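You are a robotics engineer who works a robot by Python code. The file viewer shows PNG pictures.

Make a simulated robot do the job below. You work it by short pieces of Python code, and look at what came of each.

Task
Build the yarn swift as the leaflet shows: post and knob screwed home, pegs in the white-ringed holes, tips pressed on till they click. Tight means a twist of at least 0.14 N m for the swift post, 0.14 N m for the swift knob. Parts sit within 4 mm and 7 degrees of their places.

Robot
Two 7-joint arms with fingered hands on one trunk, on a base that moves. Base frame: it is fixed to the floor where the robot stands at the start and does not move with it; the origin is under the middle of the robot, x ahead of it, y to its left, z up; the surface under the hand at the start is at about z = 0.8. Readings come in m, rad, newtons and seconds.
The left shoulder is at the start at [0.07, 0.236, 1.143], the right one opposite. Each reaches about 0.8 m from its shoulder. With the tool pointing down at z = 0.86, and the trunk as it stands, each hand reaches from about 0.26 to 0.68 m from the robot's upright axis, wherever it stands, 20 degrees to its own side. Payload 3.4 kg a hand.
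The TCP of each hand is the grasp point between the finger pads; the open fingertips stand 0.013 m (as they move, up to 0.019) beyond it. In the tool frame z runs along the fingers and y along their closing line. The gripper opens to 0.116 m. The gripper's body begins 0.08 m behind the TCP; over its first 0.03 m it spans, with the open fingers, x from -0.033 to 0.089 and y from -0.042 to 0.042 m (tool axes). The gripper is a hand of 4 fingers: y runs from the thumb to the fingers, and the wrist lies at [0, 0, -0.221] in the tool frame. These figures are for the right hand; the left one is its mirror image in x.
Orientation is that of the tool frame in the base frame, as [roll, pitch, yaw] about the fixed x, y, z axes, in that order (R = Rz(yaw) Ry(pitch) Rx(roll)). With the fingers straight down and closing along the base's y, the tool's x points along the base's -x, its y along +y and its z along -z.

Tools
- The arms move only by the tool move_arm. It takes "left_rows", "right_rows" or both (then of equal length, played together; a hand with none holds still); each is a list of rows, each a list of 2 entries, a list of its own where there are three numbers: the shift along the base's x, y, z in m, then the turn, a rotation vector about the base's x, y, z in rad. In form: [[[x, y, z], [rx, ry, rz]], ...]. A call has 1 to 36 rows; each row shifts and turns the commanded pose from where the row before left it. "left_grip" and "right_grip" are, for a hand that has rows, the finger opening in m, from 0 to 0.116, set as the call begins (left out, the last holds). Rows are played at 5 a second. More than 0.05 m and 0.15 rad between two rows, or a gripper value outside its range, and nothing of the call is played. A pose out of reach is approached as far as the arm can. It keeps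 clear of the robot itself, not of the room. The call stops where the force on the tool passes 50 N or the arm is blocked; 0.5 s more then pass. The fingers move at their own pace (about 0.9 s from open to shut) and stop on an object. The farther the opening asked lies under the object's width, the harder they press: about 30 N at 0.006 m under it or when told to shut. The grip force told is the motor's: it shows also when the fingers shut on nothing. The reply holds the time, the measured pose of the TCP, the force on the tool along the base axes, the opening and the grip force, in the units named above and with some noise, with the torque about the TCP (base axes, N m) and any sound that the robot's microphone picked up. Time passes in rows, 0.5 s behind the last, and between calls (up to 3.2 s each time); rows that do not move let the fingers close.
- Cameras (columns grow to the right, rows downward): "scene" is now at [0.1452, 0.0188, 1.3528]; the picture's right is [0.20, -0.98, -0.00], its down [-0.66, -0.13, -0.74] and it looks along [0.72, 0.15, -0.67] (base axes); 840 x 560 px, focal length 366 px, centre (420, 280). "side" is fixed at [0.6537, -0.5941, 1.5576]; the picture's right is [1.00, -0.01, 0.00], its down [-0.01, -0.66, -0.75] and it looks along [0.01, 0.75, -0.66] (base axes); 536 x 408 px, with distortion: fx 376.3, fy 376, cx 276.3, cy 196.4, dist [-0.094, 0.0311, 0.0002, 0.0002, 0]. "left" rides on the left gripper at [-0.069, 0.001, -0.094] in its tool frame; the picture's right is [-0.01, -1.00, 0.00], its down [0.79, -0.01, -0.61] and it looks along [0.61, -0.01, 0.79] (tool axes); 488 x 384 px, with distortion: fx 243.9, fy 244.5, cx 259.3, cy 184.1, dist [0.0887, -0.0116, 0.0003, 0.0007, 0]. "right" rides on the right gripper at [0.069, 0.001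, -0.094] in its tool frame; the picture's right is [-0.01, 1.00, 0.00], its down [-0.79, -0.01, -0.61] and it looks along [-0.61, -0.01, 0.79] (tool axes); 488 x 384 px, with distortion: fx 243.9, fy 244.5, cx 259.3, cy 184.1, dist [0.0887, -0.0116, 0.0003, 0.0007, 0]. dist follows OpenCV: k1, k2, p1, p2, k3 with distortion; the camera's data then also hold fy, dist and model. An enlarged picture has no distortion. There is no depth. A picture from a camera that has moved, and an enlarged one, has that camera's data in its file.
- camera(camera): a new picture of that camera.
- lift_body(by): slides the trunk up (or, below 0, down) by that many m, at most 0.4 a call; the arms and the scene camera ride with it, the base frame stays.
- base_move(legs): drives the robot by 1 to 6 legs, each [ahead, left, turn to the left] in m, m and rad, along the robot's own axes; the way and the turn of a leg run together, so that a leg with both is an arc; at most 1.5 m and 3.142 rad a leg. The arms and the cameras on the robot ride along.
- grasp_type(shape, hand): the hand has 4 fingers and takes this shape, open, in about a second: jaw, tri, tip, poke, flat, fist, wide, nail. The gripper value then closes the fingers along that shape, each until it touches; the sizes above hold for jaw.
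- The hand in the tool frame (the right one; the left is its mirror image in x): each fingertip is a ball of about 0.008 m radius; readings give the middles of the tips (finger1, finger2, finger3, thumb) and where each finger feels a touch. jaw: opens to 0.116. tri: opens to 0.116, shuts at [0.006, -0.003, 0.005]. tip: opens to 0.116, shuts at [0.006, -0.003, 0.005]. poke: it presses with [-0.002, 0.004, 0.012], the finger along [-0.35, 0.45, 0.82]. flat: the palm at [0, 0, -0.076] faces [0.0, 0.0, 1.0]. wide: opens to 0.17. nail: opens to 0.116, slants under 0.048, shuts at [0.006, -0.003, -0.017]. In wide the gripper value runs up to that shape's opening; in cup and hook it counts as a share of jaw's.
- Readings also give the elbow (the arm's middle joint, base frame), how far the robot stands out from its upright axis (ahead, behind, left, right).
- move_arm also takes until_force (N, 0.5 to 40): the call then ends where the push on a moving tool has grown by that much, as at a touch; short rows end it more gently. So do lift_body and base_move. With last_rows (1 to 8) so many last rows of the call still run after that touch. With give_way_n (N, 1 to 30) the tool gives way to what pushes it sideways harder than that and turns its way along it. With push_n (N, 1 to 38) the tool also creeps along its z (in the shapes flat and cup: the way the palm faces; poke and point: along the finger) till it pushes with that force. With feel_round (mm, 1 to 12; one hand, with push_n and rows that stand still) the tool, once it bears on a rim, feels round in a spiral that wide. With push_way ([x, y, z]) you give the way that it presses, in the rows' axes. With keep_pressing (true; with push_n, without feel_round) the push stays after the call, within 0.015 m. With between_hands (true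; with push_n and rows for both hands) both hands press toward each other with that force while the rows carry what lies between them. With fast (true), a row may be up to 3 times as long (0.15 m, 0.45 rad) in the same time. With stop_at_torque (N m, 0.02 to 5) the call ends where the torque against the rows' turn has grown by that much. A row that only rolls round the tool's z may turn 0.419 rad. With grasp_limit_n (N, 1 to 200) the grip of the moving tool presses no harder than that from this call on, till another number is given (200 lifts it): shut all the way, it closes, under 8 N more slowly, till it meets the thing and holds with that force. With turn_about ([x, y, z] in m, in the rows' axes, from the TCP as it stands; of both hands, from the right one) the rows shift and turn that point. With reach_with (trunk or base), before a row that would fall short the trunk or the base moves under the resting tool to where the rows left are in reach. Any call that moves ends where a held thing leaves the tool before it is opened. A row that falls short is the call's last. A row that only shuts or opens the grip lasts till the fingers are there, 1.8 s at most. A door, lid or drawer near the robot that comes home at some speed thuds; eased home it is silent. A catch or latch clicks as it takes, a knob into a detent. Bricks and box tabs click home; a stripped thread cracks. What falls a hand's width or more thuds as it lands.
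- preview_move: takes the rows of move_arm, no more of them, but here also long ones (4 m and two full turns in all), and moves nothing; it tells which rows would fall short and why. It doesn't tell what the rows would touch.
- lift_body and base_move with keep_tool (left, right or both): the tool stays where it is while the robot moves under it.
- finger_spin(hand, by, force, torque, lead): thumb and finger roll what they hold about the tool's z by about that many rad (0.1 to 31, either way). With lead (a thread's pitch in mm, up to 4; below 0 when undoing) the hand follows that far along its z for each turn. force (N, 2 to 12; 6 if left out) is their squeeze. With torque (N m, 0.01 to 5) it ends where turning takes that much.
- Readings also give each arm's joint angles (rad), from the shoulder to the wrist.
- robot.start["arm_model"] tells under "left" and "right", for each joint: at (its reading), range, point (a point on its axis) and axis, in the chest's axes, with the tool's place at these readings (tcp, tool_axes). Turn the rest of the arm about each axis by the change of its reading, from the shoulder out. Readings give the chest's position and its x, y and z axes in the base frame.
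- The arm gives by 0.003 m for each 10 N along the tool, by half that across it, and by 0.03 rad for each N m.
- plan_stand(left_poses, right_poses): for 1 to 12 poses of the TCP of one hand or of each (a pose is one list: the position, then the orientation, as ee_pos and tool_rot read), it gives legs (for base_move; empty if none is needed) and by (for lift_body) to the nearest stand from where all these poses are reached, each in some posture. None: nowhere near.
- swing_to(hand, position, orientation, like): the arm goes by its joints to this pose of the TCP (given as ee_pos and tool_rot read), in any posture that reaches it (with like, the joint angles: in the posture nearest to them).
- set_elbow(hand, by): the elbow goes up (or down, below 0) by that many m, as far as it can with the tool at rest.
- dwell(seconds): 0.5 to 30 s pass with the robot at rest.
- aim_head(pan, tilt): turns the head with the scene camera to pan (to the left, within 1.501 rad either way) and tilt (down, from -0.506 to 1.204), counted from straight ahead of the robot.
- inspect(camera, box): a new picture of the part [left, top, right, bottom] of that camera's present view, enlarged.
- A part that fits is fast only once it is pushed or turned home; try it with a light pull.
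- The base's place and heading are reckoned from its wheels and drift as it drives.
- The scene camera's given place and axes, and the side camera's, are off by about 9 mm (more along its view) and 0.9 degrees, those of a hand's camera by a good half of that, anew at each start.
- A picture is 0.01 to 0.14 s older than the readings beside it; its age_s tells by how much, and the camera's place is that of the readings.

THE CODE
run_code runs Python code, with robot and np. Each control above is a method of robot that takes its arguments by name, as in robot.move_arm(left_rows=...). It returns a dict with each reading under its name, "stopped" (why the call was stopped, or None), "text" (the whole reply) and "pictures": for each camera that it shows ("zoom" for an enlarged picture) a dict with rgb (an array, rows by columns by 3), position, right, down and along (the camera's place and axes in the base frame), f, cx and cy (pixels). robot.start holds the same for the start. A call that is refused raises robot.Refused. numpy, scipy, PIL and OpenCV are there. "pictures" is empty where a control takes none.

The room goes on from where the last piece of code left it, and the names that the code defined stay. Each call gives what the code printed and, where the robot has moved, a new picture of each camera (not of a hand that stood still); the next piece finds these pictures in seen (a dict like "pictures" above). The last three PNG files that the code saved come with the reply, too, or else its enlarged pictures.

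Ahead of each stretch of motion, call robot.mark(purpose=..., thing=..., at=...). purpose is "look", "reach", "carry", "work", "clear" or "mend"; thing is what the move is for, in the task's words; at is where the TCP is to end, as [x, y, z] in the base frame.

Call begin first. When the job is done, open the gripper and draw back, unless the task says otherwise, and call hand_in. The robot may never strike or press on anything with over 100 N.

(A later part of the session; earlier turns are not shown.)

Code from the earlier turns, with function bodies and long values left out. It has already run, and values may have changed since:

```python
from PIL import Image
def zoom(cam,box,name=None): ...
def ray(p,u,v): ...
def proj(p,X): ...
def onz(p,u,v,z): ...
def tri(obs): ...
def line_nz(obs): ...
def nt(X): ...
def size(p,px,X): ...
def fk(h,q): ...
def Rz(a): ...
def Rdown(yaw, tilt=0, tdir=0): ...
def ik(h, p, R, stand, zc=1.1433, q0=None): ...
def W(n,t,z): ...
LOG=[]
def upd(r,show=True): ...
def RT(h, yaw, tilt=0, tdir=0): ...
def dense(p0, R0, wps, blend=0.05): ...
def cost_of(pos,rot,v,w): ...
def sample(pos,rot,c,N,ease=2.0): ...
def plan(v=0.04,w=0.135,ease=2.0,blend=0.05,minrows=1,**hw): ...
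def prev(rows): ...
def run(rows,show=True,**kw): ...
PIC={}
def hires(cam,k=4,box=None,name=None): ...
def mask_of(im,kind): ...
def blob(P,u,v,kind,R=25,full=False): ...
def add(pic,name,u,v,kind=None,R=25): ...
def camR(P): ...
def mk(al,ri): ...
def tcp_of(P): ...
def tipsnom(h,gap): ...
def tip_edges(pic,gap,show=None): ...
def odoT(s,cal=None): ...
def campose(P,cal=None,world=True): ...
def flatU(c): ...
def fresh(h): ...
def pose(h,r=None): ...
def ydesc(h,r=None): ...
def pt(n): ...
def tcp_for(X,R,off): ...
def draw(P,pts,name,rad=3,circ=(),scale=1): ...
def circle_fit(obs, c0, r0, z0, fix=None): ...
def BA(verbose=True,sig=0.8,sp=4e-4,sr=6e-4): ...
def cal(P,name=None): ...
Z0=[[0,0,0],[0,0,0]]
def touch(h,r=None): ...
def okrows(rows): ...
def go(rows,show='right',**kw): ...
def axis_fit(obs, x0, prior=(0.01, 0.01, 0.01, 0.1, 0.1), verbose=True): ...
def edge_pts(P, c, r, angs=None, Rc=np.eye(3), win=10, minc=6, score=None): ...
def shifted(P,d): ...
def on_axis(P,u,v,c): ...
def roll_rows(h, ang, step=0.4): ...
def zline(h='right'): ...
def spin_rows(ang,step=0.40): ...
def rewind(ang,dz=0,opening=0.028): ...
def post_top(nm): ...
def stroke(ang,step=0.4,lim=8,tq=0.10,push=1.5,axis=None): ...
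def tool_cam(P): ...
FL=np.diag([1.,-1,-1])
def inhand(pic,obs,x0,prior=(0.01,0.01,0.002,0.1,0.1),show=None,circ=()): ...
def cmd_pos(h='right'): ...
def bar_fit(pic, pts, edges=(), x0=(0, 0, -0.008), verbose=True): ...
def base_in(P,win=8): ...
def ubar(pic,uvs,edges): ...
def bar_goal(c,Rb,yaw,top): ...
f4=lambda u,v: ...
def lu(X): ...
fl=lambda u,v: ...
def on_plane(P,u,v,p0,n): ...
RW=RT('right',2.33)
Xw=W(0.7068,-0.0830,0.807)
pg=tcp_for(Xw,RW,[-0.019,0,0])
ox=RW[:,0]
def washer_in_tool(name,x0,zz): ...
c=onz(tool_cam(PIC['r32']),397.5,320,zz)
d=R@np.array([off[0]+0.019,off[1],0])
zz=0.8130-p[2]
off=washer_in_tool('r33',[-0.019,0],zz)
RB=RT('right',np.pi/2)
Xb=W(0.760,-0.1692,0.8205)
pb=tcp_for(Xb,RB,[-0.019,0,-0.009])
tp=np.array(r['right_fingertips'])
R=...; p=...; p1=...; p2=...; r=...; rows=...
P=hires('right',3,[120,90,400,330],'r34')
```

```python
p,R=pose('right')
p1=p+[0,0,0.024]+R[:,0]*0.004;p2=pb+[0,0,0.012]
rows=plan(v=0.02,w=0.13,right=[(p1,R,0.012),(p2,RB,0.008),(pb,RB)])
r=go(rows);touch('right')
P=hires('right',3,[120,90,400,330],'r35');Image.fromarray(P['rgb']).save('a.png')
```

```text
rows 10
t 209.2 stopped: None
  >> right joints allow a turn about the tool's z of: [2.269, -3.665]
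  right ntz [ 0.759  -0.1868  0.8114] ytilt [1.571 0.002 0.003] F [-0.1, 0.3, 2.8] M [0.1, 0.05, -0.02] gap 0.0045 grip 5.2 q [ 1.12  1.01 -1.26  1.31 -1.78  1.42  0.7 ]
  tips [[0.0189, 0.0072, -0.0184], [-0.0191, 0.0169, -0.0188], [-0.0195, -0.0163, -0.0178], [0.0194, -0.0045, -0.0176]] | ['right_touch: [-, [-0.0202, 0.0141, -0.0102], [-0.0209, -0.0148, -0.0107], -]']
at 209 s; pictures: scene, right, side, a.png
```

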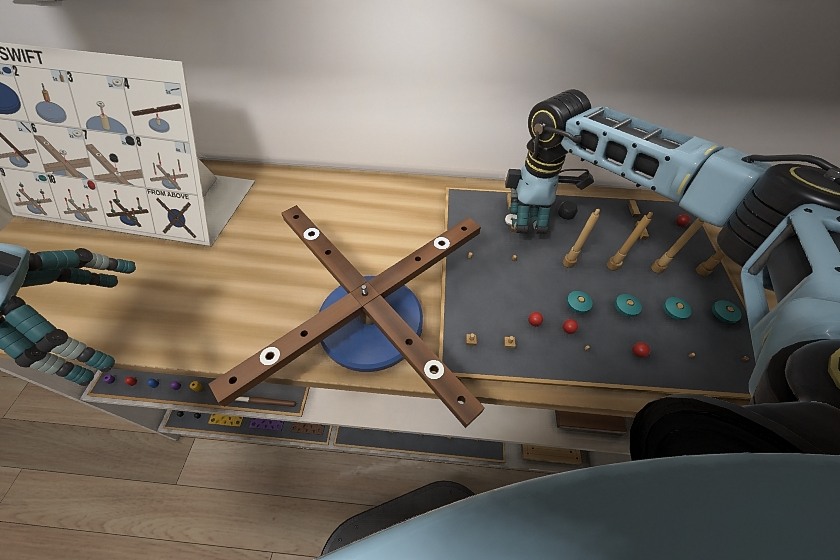

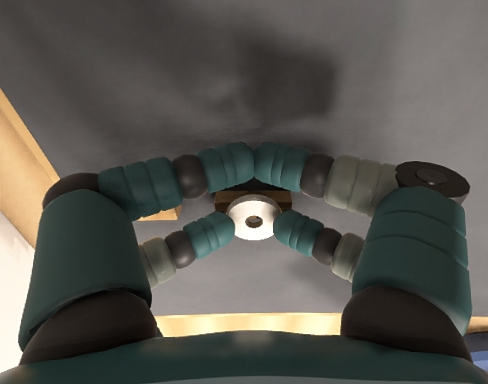

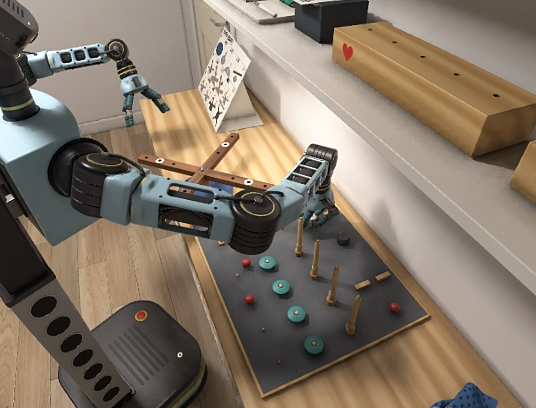

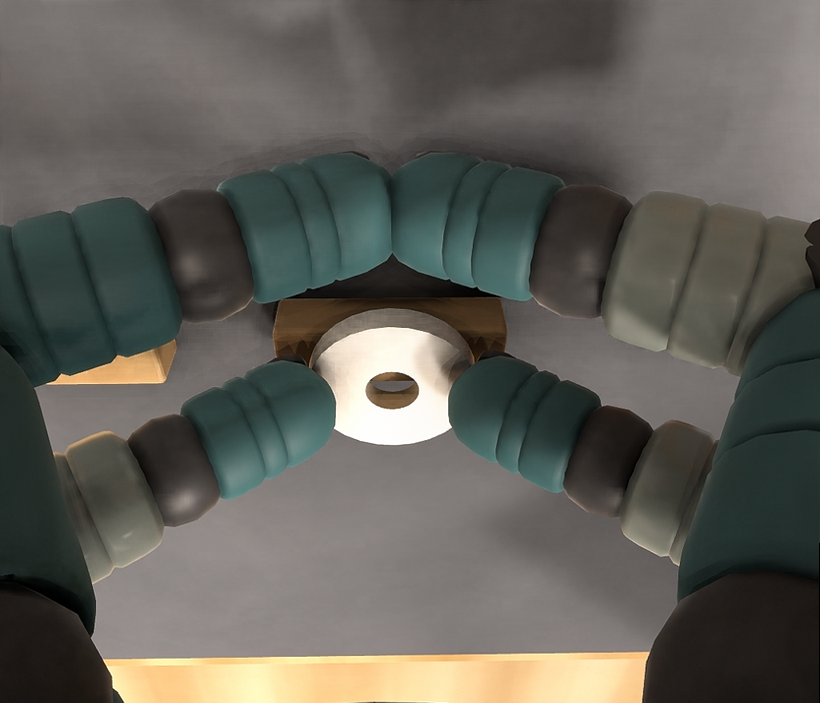

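```python
T=tool_cam(PIC['r35'])
print(FL@onz(T,392,390.5,0.0125),FL@onz(T,392,380,0.0087),FL@onz(T,275,335,0.0087),FL@onz(T,507,335,0.0087))
p,R=pose('right')
d=R[:,0]*0.004
r=run({'right_rows':[[list(d*0.4+[0,0,0.001]),[0,0,0]],[list(d*0.6),[0,0,0]]]},'right')
r=run({'right_rows':[Z0,Z0]},'right',right_grip=0.040);touch('right')
P=hires('right',3,[120,90,400,330],'r36');Image.fromarray(P['rgb']).save('a.png')
```

```text
[-0.0188 -0.     -0.0125] [-0.0202 -0.0001 -0.0087] [-0.0094 -0.0189 -0.0087] [-0.0102  0.019  -0.0087]
t 210.0 stopped: None
  >> right joints allow a turn about the tool's z of: [2.269, -3.665]
  right ntz [ 0.7594 -0.1914  0.8114] ytilt [1.573 0.001 0.003] F [0.8, 1.0, 1.5] M [0.01, 0.0, -0.02] gap 0.0045 grip 4.9 q [ 1.11  1.02 -1.26  1.31 -1.77  1.42  0.69]
t 211.2 stopped: None
  >> right joints allow a turn about the tool's z of: [2.269, -3.665]
  right ntz [ 0.7605 -0.1924  0.8096] ytilt [ 1.573 -0.002  0.001] F [-0.3, -0.2, 0.6] M [0.0, -0.01, 0.03] gap 0.04 grip 0.0 q [ 1.11  1.02 -1.26  1.31 -1.78  1.42  0.69]
  tips [[0.0183, 0.0255, -0.017], [-0.019, 0.0259, -0.0163], [-0.019, -0.0253, -0.0151], [0.0195, -0.0255, -0.016]] | ['right_mean force: [0.06, 0.05, 0.52]']
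at 211 s; pictures: scene, right, side, a.png
```

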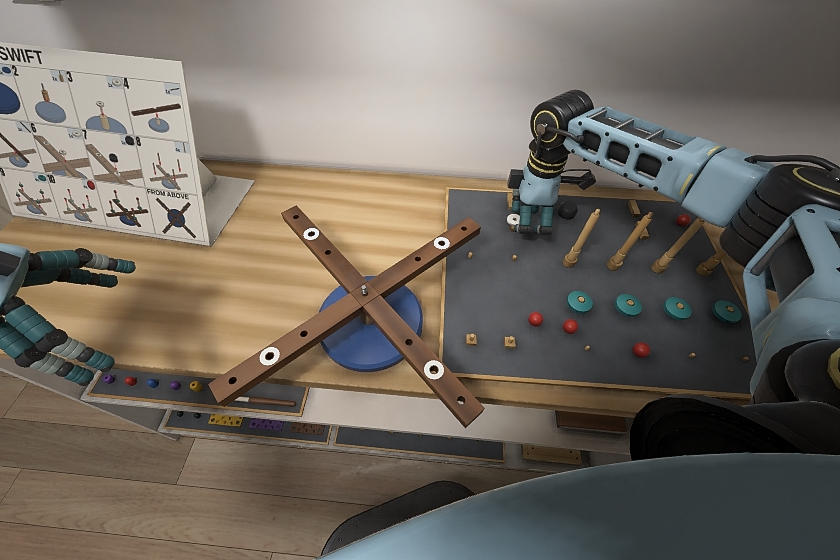

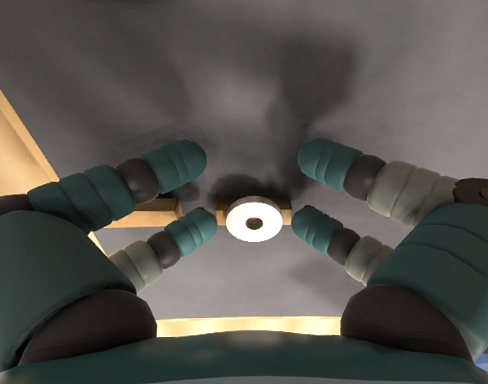

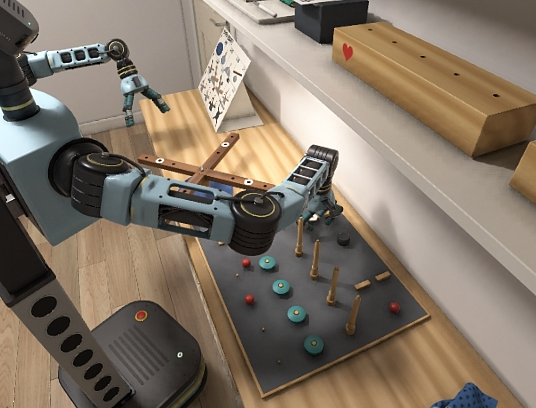

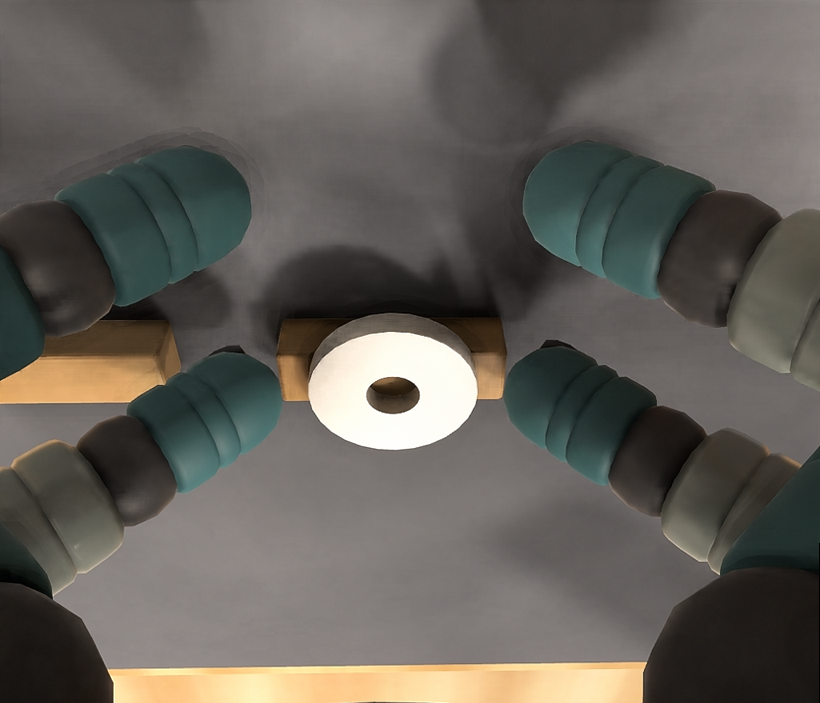

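```python
p,R=pose('right');print(nt(p))
for zz in (0.012,0.013,0.014):
    c=onz(tool_cam(PIC['r36']),393,394.5,zz);off=washer_in_tool('r36',FL@c,zz)
zz=0.0133;c=onz(tool_cam(PIC['r36']),393,394.5,zz);off=washer_in_tool('r36',FL@c,zz)
d=R@np.array([off[0],off[1],0]);dz=(zz-0.002)-0.0172-0.0003
print(nt(d),dz)
robot.mark(purpose='reach',thing='second washer',at=[float(v) for v in p+d+[0,0,dz]])
rows=[[list(d*0.25+[0,0,0.0008]),[0,0,0]],[list(d*0.45+[0,0,-0.0008]),[0,0,0]],[list(d*0.3+[0,0,dz*0.5]),[0,0,0]],[[0,0,dz*0.5],[0,0,0]]]
r=run({'right_rows':rows},'right');touch('right')
P=hires('right',3,[120,70,400,310],'r37');Image.fromarray(P['rgb']).save('a.png')
```

```text
[ 0.7594 -0.1919  0.8118]
 hole [-0.0205  0.     -0.012 ] 0.0045 0.09 rim [-0.0203  0.     -0.012 ] 0.0142 0.12
 hole [-0.0194  0.0001 -0.013 ] 0.0045 0.09 rim [-0.0192  0.     -0.013 ] 0.0141 0.12
 hole [-0.0184  0.0001 -0.014 ] 0.0044 0.1 rim [-0.0182  0.0001 -0.014 ] 0.0139 0.13
 hole [-0.0191  0.0001 -0.0133] 0.0045 0.09 rim [-0.0189  0.     -0.0133] 0.014 0.07
[-0.      0.0191  0.    ] -0.006200000000000001
t 212.4 stopped: None
  >> right joints allow a turn about the tool's z of: [2.269, -3.665]
  right ntz [ 0.7592 -0.1719  0.8048] ytilt [ 1.573 -0.002  0.001] F [0.2, 0.0, -0.4] M [-0.04, -0.02, 0.0] gap 0.04 grip 0.0 q [ 1.12  0.97 -1.27  1.3  -1.79  1.42  0.72]
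  tips [[0.0183, 0.0255, -0.017], [-0.019, 0.0259, -0.0163], [-0.019, -0.0253, -0.0151], [0.0195, -0.0255, -0.016]] | []
at 212 s; pictures: scene, right, side, a.png
```

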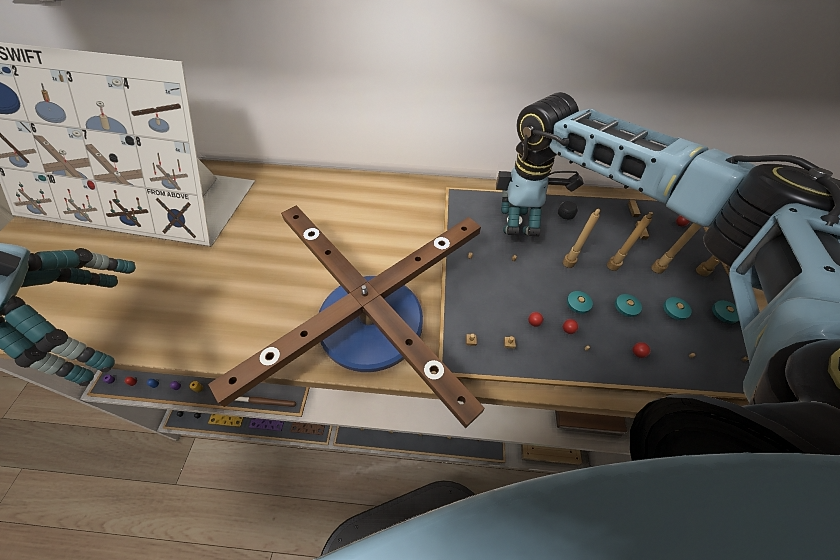

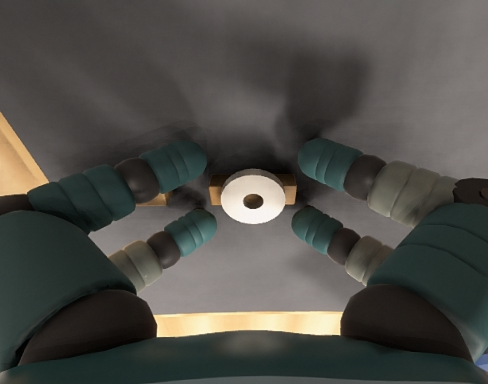

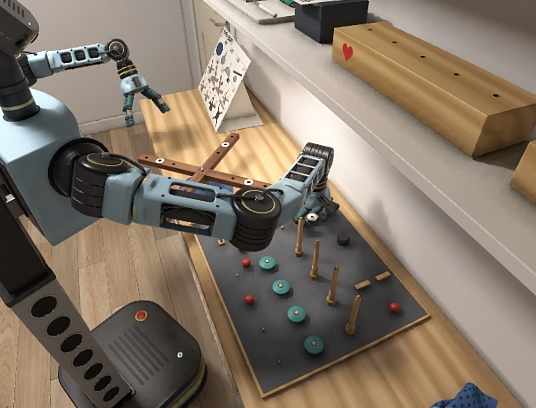

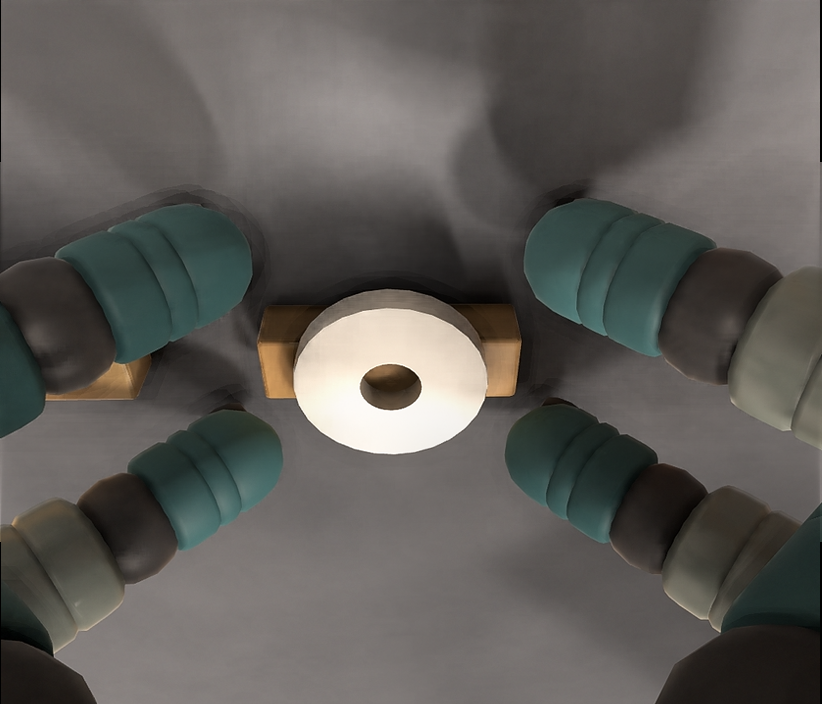

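```python
for zz in (0.018,0.019,0.020):
    c=onz(tool_cam(PIC['r37']),390.5,387,zz);off=washer_in_tool('r37',FL@c,zz)
for L in LOG:
    if L.get('right_finger_force',0)>2 and 0.0<L['right_finger_gap']<0.012: print(L['clock'],L['right_finger_gap'],L['right_finger_force'],L['right_shape'],np.round(np.array(L['right_fingertips'])[:,1],4))
r=run({'right_rows':[Z0]*6},'right',right_grip=0.0,grasp_limit_n=6);touch('right')
P=hires('right',4,[170,120,340,270],'r38');Image.fromarray(P['rgb']).save('a.png')
```

```text
hole [-0.0004  0.     -0.018 ] 0.0045 0.07 rim [-0.0003  0.     -0.018 ] 0.014 0.09
 hole [ 0.0005  0.0001 -0.019 ] 0.0044 0.08 rim [ 0.0006  0.0001 -0.019 ] 0.0138 0.1
 hole [ 0.0014  0.0001 -0.02  ] 0.0044 0.09 rim [ 0.0015  0.0001 -0.02  ] 0.0136 0.11
40.7 0.0049 18.2 jaw [ 0.009   0.0109 -0.0086 -0.0068]
42.9 0.0035 17.9 jaw [ 0.0071  0.0073 -0.0064 -0.0041]
46.9 0.0034 17.9 jaw [ 0.0071  0.0073 -0.0064 -0.0041]
48.8 0.0034 17.8 jaw [ 0.0071  0.0073 -0.0064 -0.0041]
55.5 0.0031 17.7 jaw [ 0.0071  0.0069 -0.0064 -0.0041]
62.7 0.0086 4.2 jaw [ 0.0122  0.0121 -0.0124 -0.0117]
68.8 0.0086 5.7 jaw [ 0.0095  0.0101 -0.0103 -0.0097]
73.7 0.0074 5.8 jaw [ 0.0116  0.0132 -0.014  -0.0111]
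77.4 0.0075 5.8 jaw [ 0.0093  0.0098 -0.0111 -0.0091]
83.0 0.0029 6.0 jaw [ 0.0107  0.0136 -0.0161 -0.0071]
87.8 0.0031 6.1 jaw [ 0.0068  0.0122 -0.0131 -0.0058]
99.8 0.006 5.4 jaw [ 0.0068  0.0096 -0.0124 -0.0074]
101.9 0.0066 11.8 jaw [ 0.0065  0.0096 -0.0101 -0.006 ]
104.0 0.007 12.4 jaw [ 0.0065  0.0096 -0.0101 -0.006 ]
111.5 0.0002 3.2 jaw [ 0.0085  0.0066 -0.0079 -0.0052]
196.5 0.0116 4.9 nail [ 0.0169  0.0064 -0.0063 -0.0164]
206.0 0.0046 4.6 nail [ 0.0072  0.0204 -0.0202 -0.0059]
206.7 0.0047 5.3 nail [ 0.0072  0.0169 -0.0163 -0.0045]
209.2 0.0045 5.2 nail [ 0.0072  0.0169 -0.0163 -0.0045]
210.0 0.0045 4.9 nail [ 0.0072  0.0169 -0.0163 -0.0045]
t 215.1 stopped: None
  >> right joints allow a turn about the tool's z of: [2.269, -3.665]
  right ntz [ 0.7591 -0.1718  0.8048] ytilt [ 1.573 -0.002  0.001] F [-0.2, 0.3, 0.1] M [0.0, 0.03, -0.01] gap 0.0019 grip 5.7 q [ 1.12  0.97 -1.27  1.3  -1.79  1.42  0.72]
  tips [[0.0194, 0.007, -0.0192], [-0.0183, 0.007, -0.0187], [-0.0193, -0.0071, -0.0201], [0.0191, -0.0068, -0.0195]] | ['right_mean force: [0.0, 0.08, 0.07]', 'right_touch: [[0.0147, 0.003, -0.0189], [-0.0129, 0.0049, -0.0182], [-0.0125, -0.0056, -0.0183], [0.0137, -0.0046, -0.0184]]']
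at 215 s; pictures: scene, right, side, a.png
```

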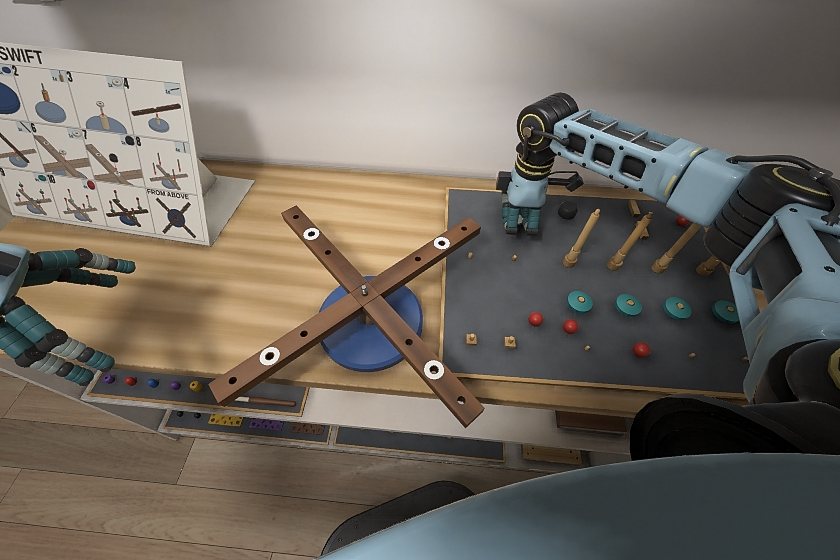

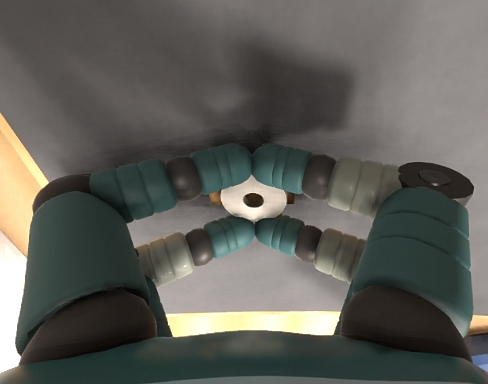

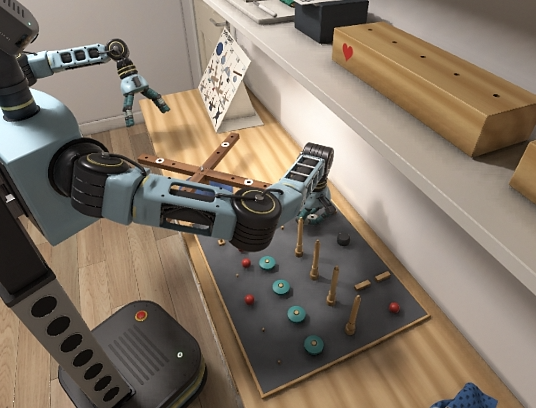

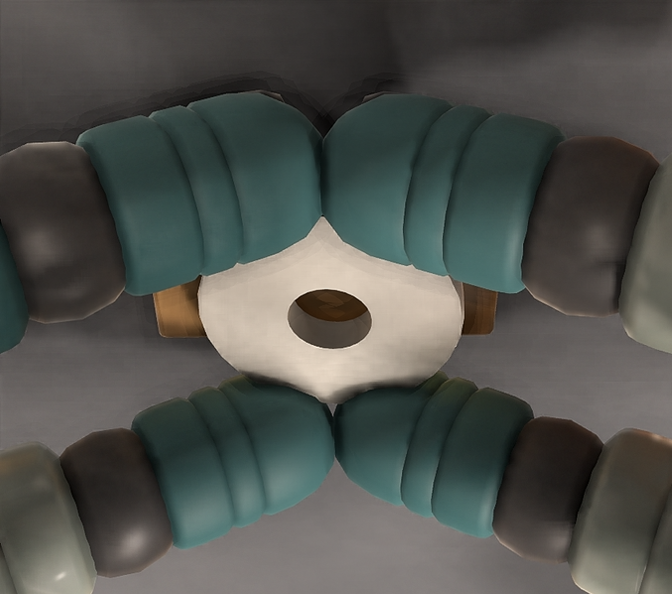

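```python
robot.mark(purpose='mend',thing='second washer',at=[float(v) for v in pose('right')[0]+[0,0,-0.003]])
r=run({'right_rows':[Z0,[[0,0,-0.0016],[0,0,0]],[[0,0,-0.0016],[0,0,0]]]},'right',right_grip=0.014);touch('right')
r=run({'right_rows':[Z0]*4},'right',right_grip=0.0,grasp_limit_n=6);touch('right')
P=hires('right',4,[170,120,340,270],'r39');Image.fromarray(P['rgb']).save('a.png')
```

```text
t 216.8 stopped: None
  >> right joints allow a turn about the tool's z of: [2.269, -3.665]
  right ntz [ 0.7597 -0.1727  0.8001] ytilt [ 1.573 -0.002  0.001] F [-0.2, -0.2, 0.1] M [0.01, 0.05, -0.02] gap 0.0145 grip 0.1 q [ 1.11  0.96 -1.27  1.29 -1.79  1.41  0.72]
  tips [[0.0189, 0.0153, -0.0171], [-0.0183, 0.0141, -0.0169], [-0.0187, -0.0149, -0.0173], [0.0187, -0.0167, -0.0168]] | []
t 218.7 stopped: stopped in row 4 (right hand): the held thing left the tool; the commanded pose is now the measured one
  >> right joints allow a turn about the tool's z of: [2.269, -3.665] | stopped in row 4 (right hand): the held thing left the tool; the commanded pose is now the measured one
  right ntz [ 0.7597 -0.1729  0.8003] ytilt [ 1.573 -0.002  0.001] F [0.7, -0.2, -0.3] M [0.02, -0.03, -0.03] gap 0.0001 grip 6.1 q [ 1.11  0.97 -1.27  1.29 -1.79  1.41  0.72]
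  tips [[0.0192, 0.0059, -0.0191], [-0.0182, 0.006, -0.0191], [-0.0187, -0.0056, -0.0184], [0.0186, -0.0066, -0.0185]] | ['right_mean force: [-0.09, -0.05, 0.14]']
at 219 s; pictures: scene, right, side, a.png
```

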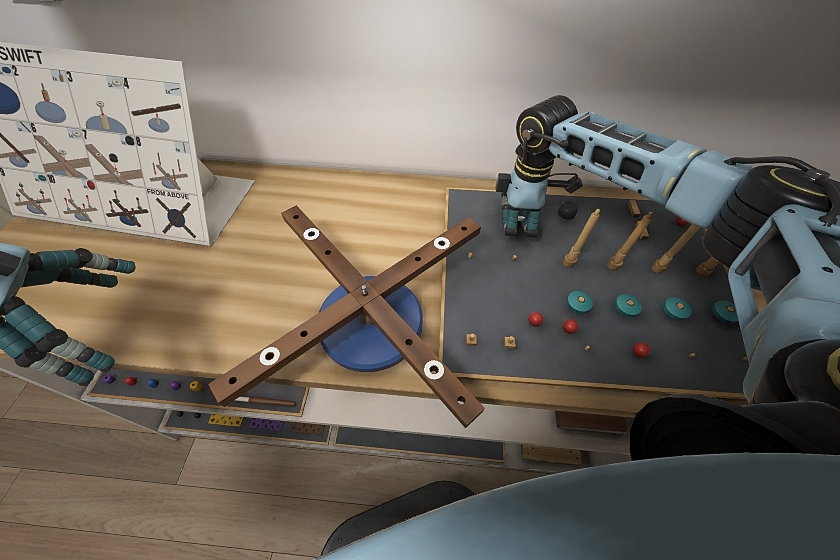

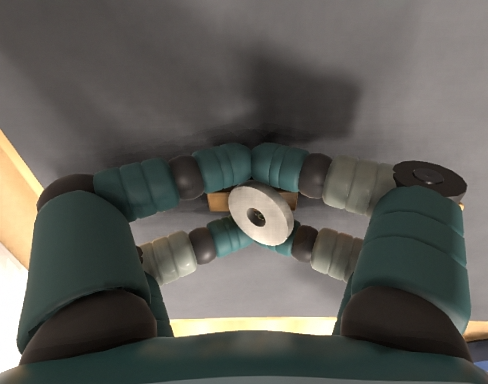

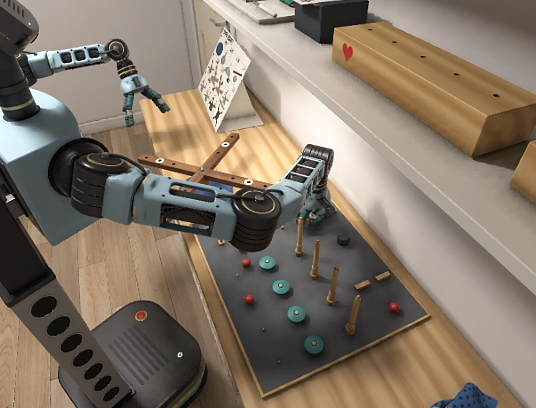

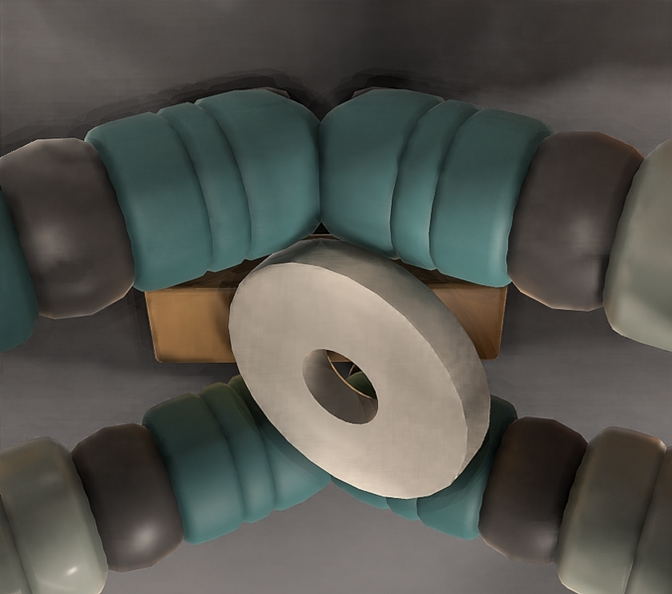

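```python
P=hires('right',4,[170,120,340,290],'r40');Image.fromarray(P['rgb']).save('a.png')
S=hires('scene',6,[485,185,560,250],'h40');Image.fromarray(S['rgb']).save('b.png')
S=hires('side',6,[285,185,355,245],'s40');Image.fromarray(S['rgb']).save('c.png')
```

```text
at 219 s; pictures: a.png, b.png, c.png
```

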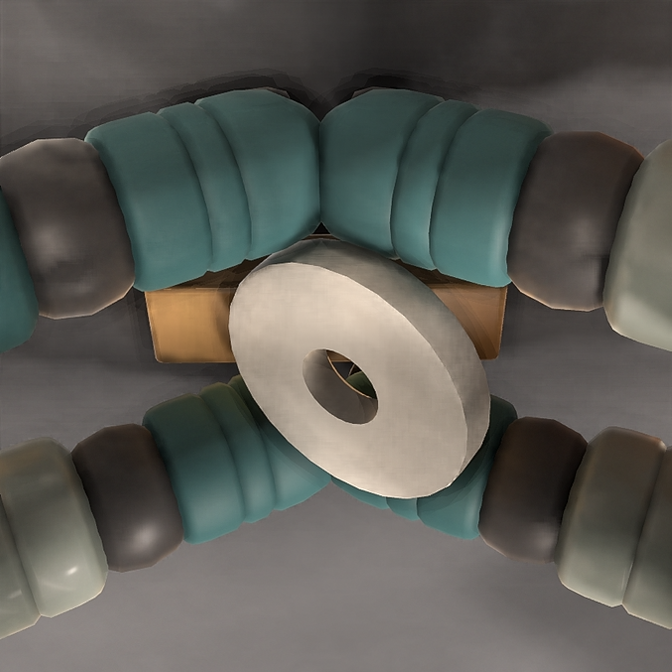

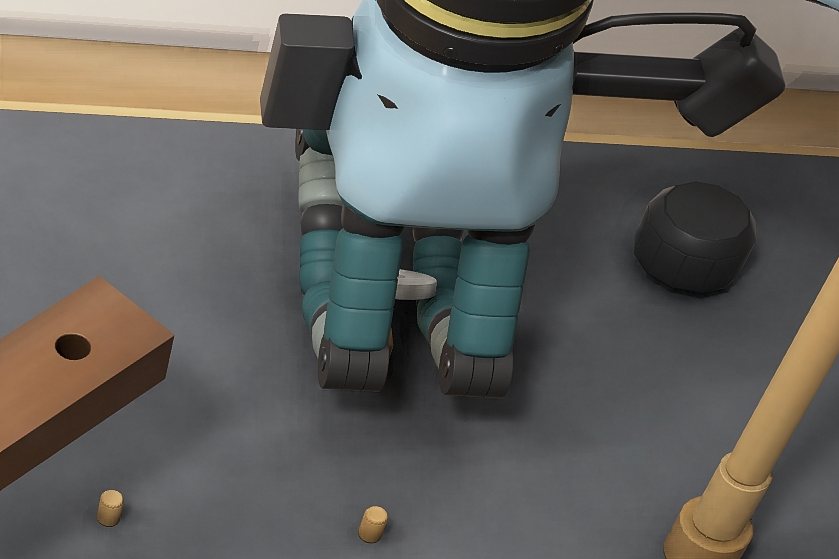

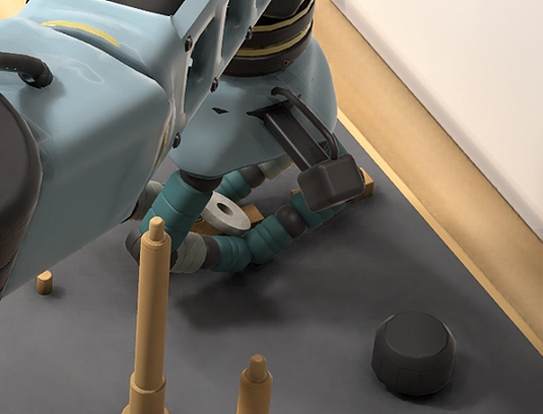

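```python
robot.mark(purpose='mend',thing='second washer',at=[float(v) for v in pose('right')[0]])
r=run({'right_rows':[Z0]*2},'right',right_grip=0.016);touch('right')
P=hires('right',4,[170,120,340,290],'r41');Image.fromarray(P['rgb']).save('a.png')
```

```text
t 219.9 stopped: None
  >> right joints allow a turn about the tool's z of: [2.269, -3.665]
  right ntz [ 0.7597 -0.1729  0.8003] ytilt [ 1.573 -0.002  0.001] F [0.6, -0.4, 0.1] M [-0.01, -0.01, -0.02] gap 0.0155 grip 0.0 q [ 1.11  0.97 -1.27  1.29 -1.79  1.41  0.72]
  tips [[0.0191, 0.0162, -0.017], [-0.0191, 0.0163, -0.0162], [-0.0188, -0.0157, -0.0165], [0.0187, -0.0162, -0.0168]] | ['right_mean force: [-0.03, -0.11, -0.06]']
at 220 s; pictures: scene, right, side, a.png
```

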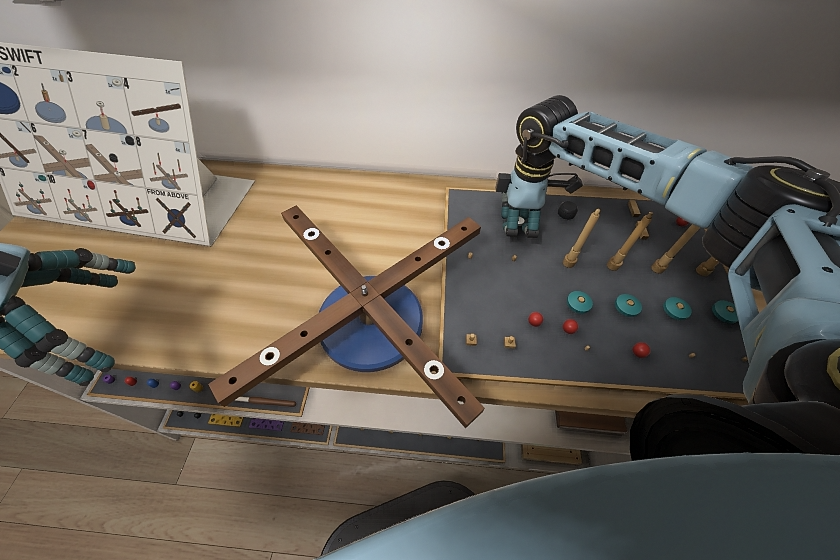

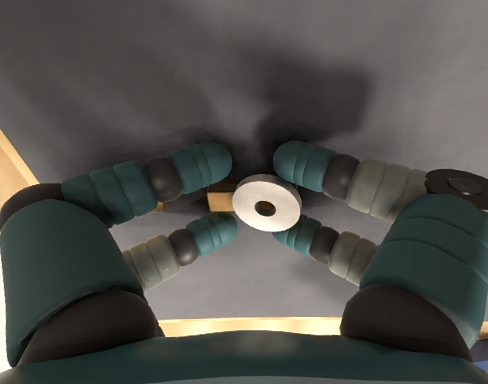

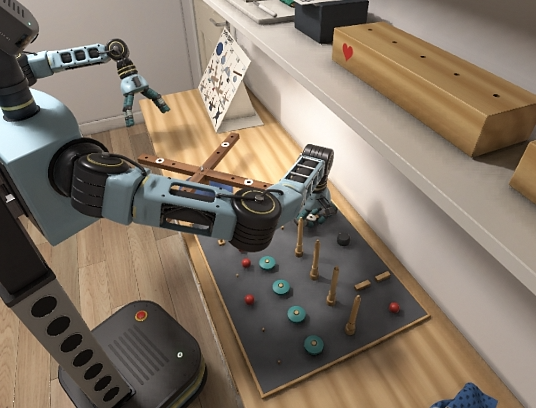

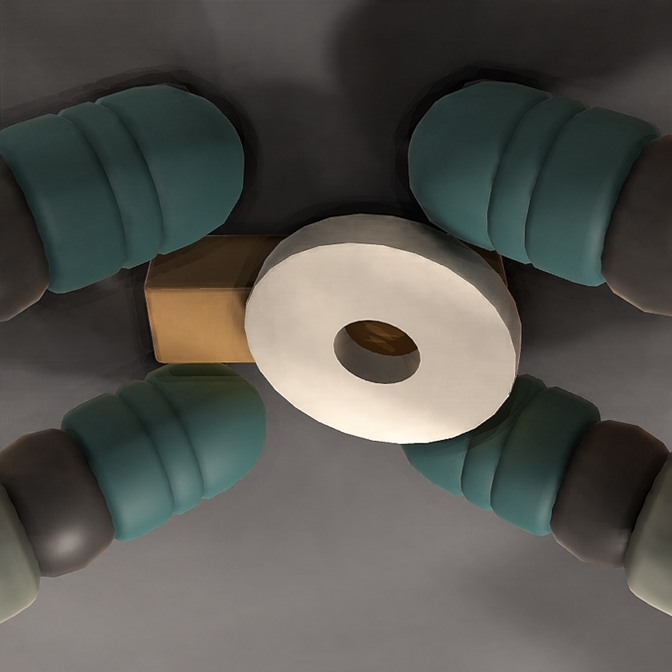

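```python
r=run({'right_rows':[Z0]*2},'right',right_grip=0.046);touch('right')
P=hires('right',4,[170,120,340,290],'r42');Image.fromarray(P['rgb']).save('a.png')
```

```text
t 221.4 stopped: None
  >> right joints allow a turn about the tool's z of: [2.269, -3.665]
  right ntz [ 0.7594 -0.1733  0.8032] ytilt [1.573 0.002 0.001] F [-0.6, -1.4, 4.6] M [0.01, -0.08, -0.01] gap 0.0452 grip 0.1 q [ 1.11  0.97 -1.27  1.29 -1.8   1.41  0.72]
  tips [[0.0185, 0.0275, -0.0141], [-0.0194, 0.0278, -0.0153], [-0.0191, -0.0284, -0.0139], [0.0194, -0.0279, -0.0149]] | ['right_mean force: [-0.49, -0.47, 2.19]', 'right_touch: [[0.0186, 0.0269, -0.0058], -, [-0.0181, -0.0285, -0.0052], [0.0227, -0.0274, -0.0057]]']
at 221 s; pictures: scene, right, side, a.png
```

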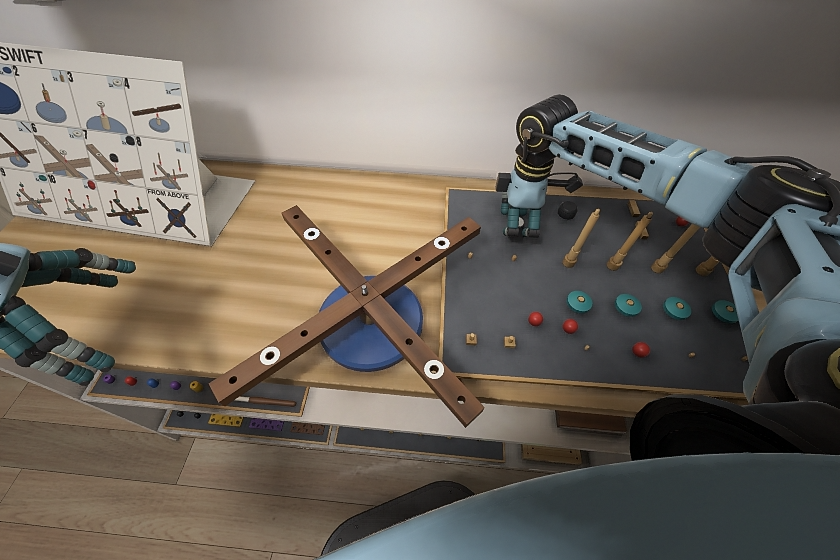

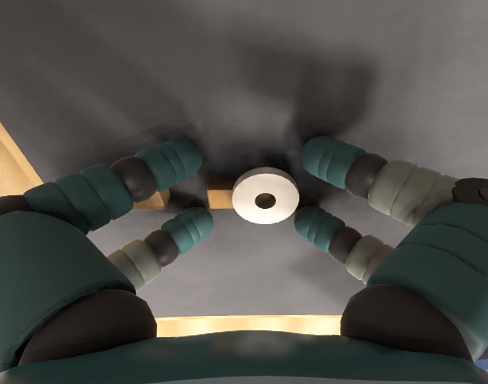

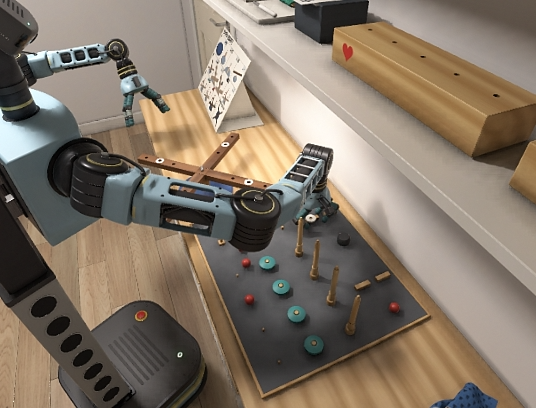

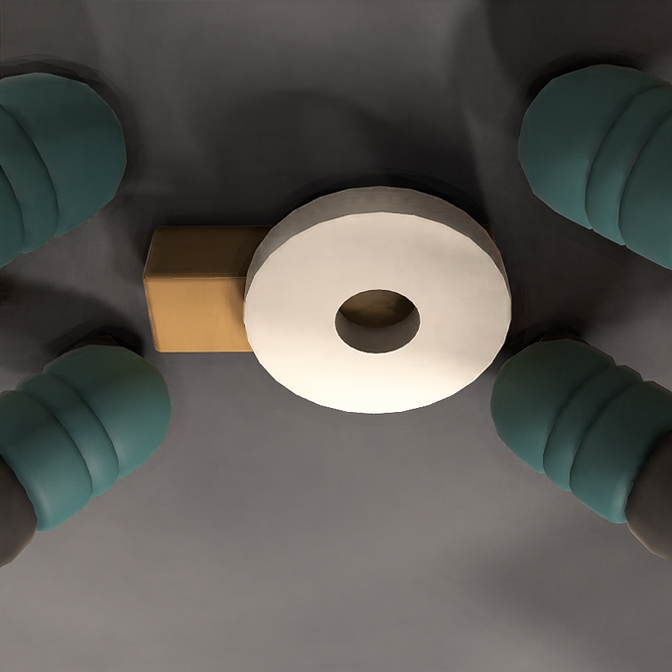

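```python
p,R=pose('right');print(nt(p))
for zz in (0.018,0.019,0.020):
    c=onz(tool_cam(PIC['r42']),377.5,321,zz);off=washer_in_tool('r42',FL@c,zz)
zz=0.0188;c=onz(tool_cam(PIC['r42']),377.5,321,zz);off=washer_in_tool('r42',FL@c,zz)
Xw=p+R@off;print(nt(Xw))
robot.mark(purpose='mend',thing='second washer',at=[float(Xw[0]),float(Xw[1]),0.824])
pu=np.r_[Xw[:2],0.835]
go(plan(v=0.015,ease=1.5,right=[(p+[0,0,0.016],RB,0.006),(pu,RB)]))
upd(robot.grasp_type(shape='jaw',hand='right'),'right');touch('right')
P=hires('right',3,[120,70,400,310],'r43');Image.fromarray(P['rgb']).save('a.png')
```

```text
[ 0.7581 -0.172   0.804 ]
 hole [-0.0003  0.0054 -0.018 ] 0.0046 0.07 rim [-0.0001  0.0054 -0.018 ] 0.0145 0.1
 hole [ 0.0006  0.0053 -0.019 ] 0.0046 0.07 rim [ 0.0008  0.0054 -0.019 ] 0.0143 0.11
 hole [ 0.0015  0.0053 -0.02  ] 0.0045 0.05 rim [ 0.0017  0.0053 -0.02  ] 0.0141 0.11
 hole [ 0.0005  0.0053 -0.0188] 0.0046 0.06 rim [ 0.0006  0.0054 -0.0188] 0.0144 0.11
[ 0.7527 -0.1725  0.8228]
rows 4
t 222.6 stopped: None
  >> right joints allow a turn about the tool's z of: [2.269, -3.665]
  right ntz [ 0.755  -0.1721  0.8318] ytilt [1.573 0.001 0.001] F [-0.5, -0.7, -0.2] M [-0.01, -0.01, 0.01] gap 0.0454 grip 0.0 q [ 1.15  1.01 -1.25  1.36 -1.78  1.48  0.74]
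t 223.5 stopped: None
  right ntz [ 0.7549 -0.172   0.832 ] ytilt [ 1.573 -0.002  0.001] F [-0.3, -0.7, 0.1] M [0.04, -0.02, 0.01] gap 0.1139 grip 0.1 q [ 1.15  1.   -1.25  1.36 -1.78  1.48  0.74]
  tips [[0.019, 0.0651, 0.0053], [-0.0184, 0.0654, 0.0053], [-0.0195, -0.0644, 0.0052], [0.0191, -0.0641, 0.0049]] | []
at 223 s; pictures: scene, right, side, a.png
```

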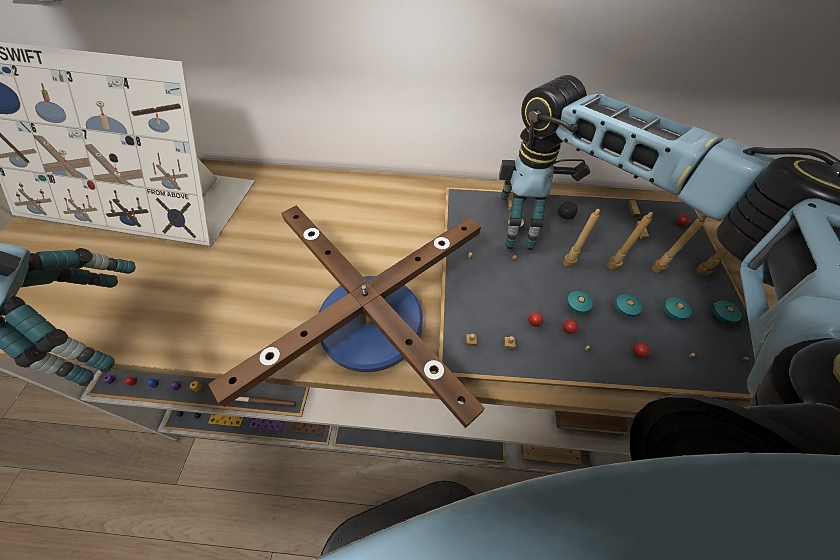

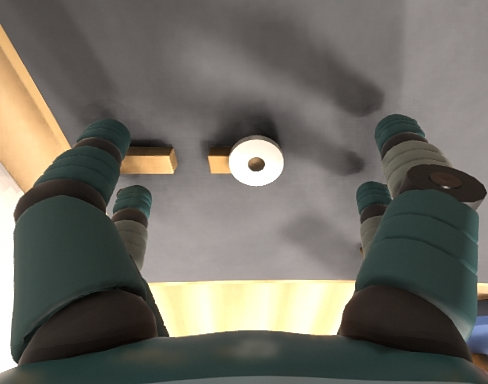

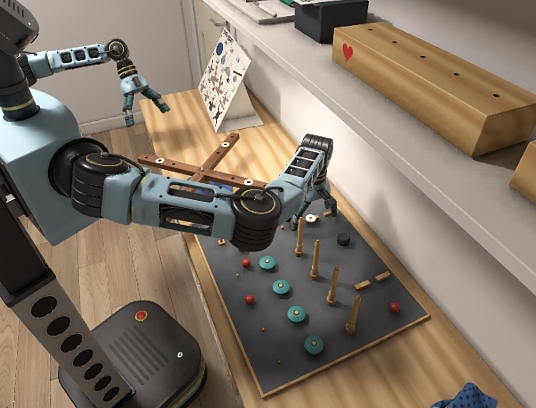

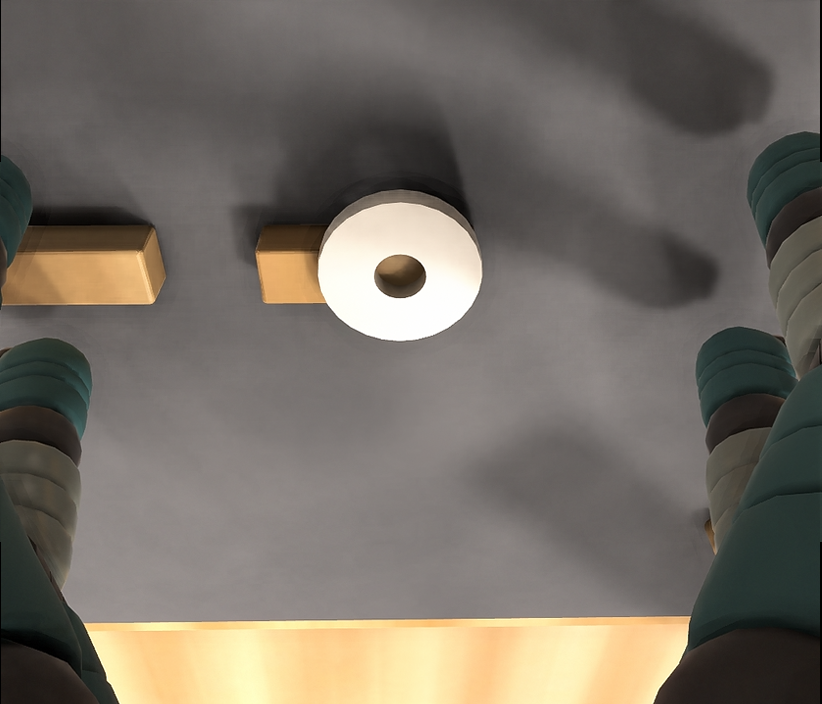

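```python
p,R=pose('right');print(nt(p))
for zz in (-0.008,-0.009,-0.010):
    c=onz(tool_cam(PIC['r43']),400.5,276,zz);off=washer_in_tool('r43',FL@c,zz)
zz=-0.009;c=onz(tool_cam(PIC['r43']),400.5,276,zz);off=washer_in_tool('r43',FL@c,zz)
d=R@np.array([off[0],off[1],0]);dz=zz+0.0015
robot.mark(purpose='reach',thing='second washer',at=[float(v) for v in p+d+[0,0,dz]])
rows=[[list(d*0.5),[0,0,0]],[list(d*0.5),[0,0,0]]]+[[[0,0,dz*s],[0,0,0]] for s in (0.15,0.3,0.35,0.2)]
r=run({'right_rows':rows},'right',right_grip=0.026);touch('right')
P=hires('right',4,[170,90,340,240],'r44');Image.fromarray(P['rgb']).save('a.png')
for zz in (0.0,-0.001,-0.002,-0.003): off=washer_in_tool('r44',[0,0],zz)
```

```text
[ 0.7545 -0.1728  0.8319]
 hole [0.002  0.0015 0.008 ] 0.0045 0.09 rim [0.0021 0.0015 0.008 ] 0.0141 0.1
 hole [0.0013 0.0015 0.009 ] 0.0045 0.09 rim [0.0015 0.0015 0.009 ] 0.0142 0.1
 hole [0.0007 0.0015 0.01  ] 0.0046 0.09 rim [0.0008 0.0015 0.01  ] 0.0143 0.11
 hole [0.0013 0.0015 0.009 ] 0.0045 0.09 rim [0.0015 0.0015 0.009 ] 0.0142 0.1
t 226.5 stopped: None
  >> right joints allow a turn about the tool's z of: [2.269, -3.665]
  right ntz [ 0.7531 -0.1736  0.8249] ytilt [ 1.573 -0.002  0.001] F [0.1, -0.6, 0.3] M [0.02, 0.04, 0.01] gap 0.0261 grip 0.1 q [ 1.13  1.01 -1.25  1.36 -1.78  1.46  0.74]
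  tips [[0.0187, 0.0207, 0.0049], [-0.0194, 0.021, 0.0053], [-0.019, -0.0207, 0.0052], [0.0191, -0.0217, 0.0041]] | []
 hole [ 0.0011 -0.0002 -0.    ] 0.0044 0.06 rim [ 0.0013 -0.0002 -0.    ] 0.0139 0.08
 hole [ 0.0004 -0.0002  0.001 ] 0.0045 0.07 rim [ 0.0006 -0.0002  0.001 ] 0.014 0.08
 hole [-0.0003 -0.0002  0.002 ] 0.0045 0.07 rim [-0.0001 -0.0002  0.002 ] 0.0142 0.08
 hole [-0.001  -0.0003  0.003 ] 0.0046 0.06 rim [-0.0008 -0.0003  0.003 ] 0.0143 0.08
at 227 s; pictures: scene, right, side, a.png
```

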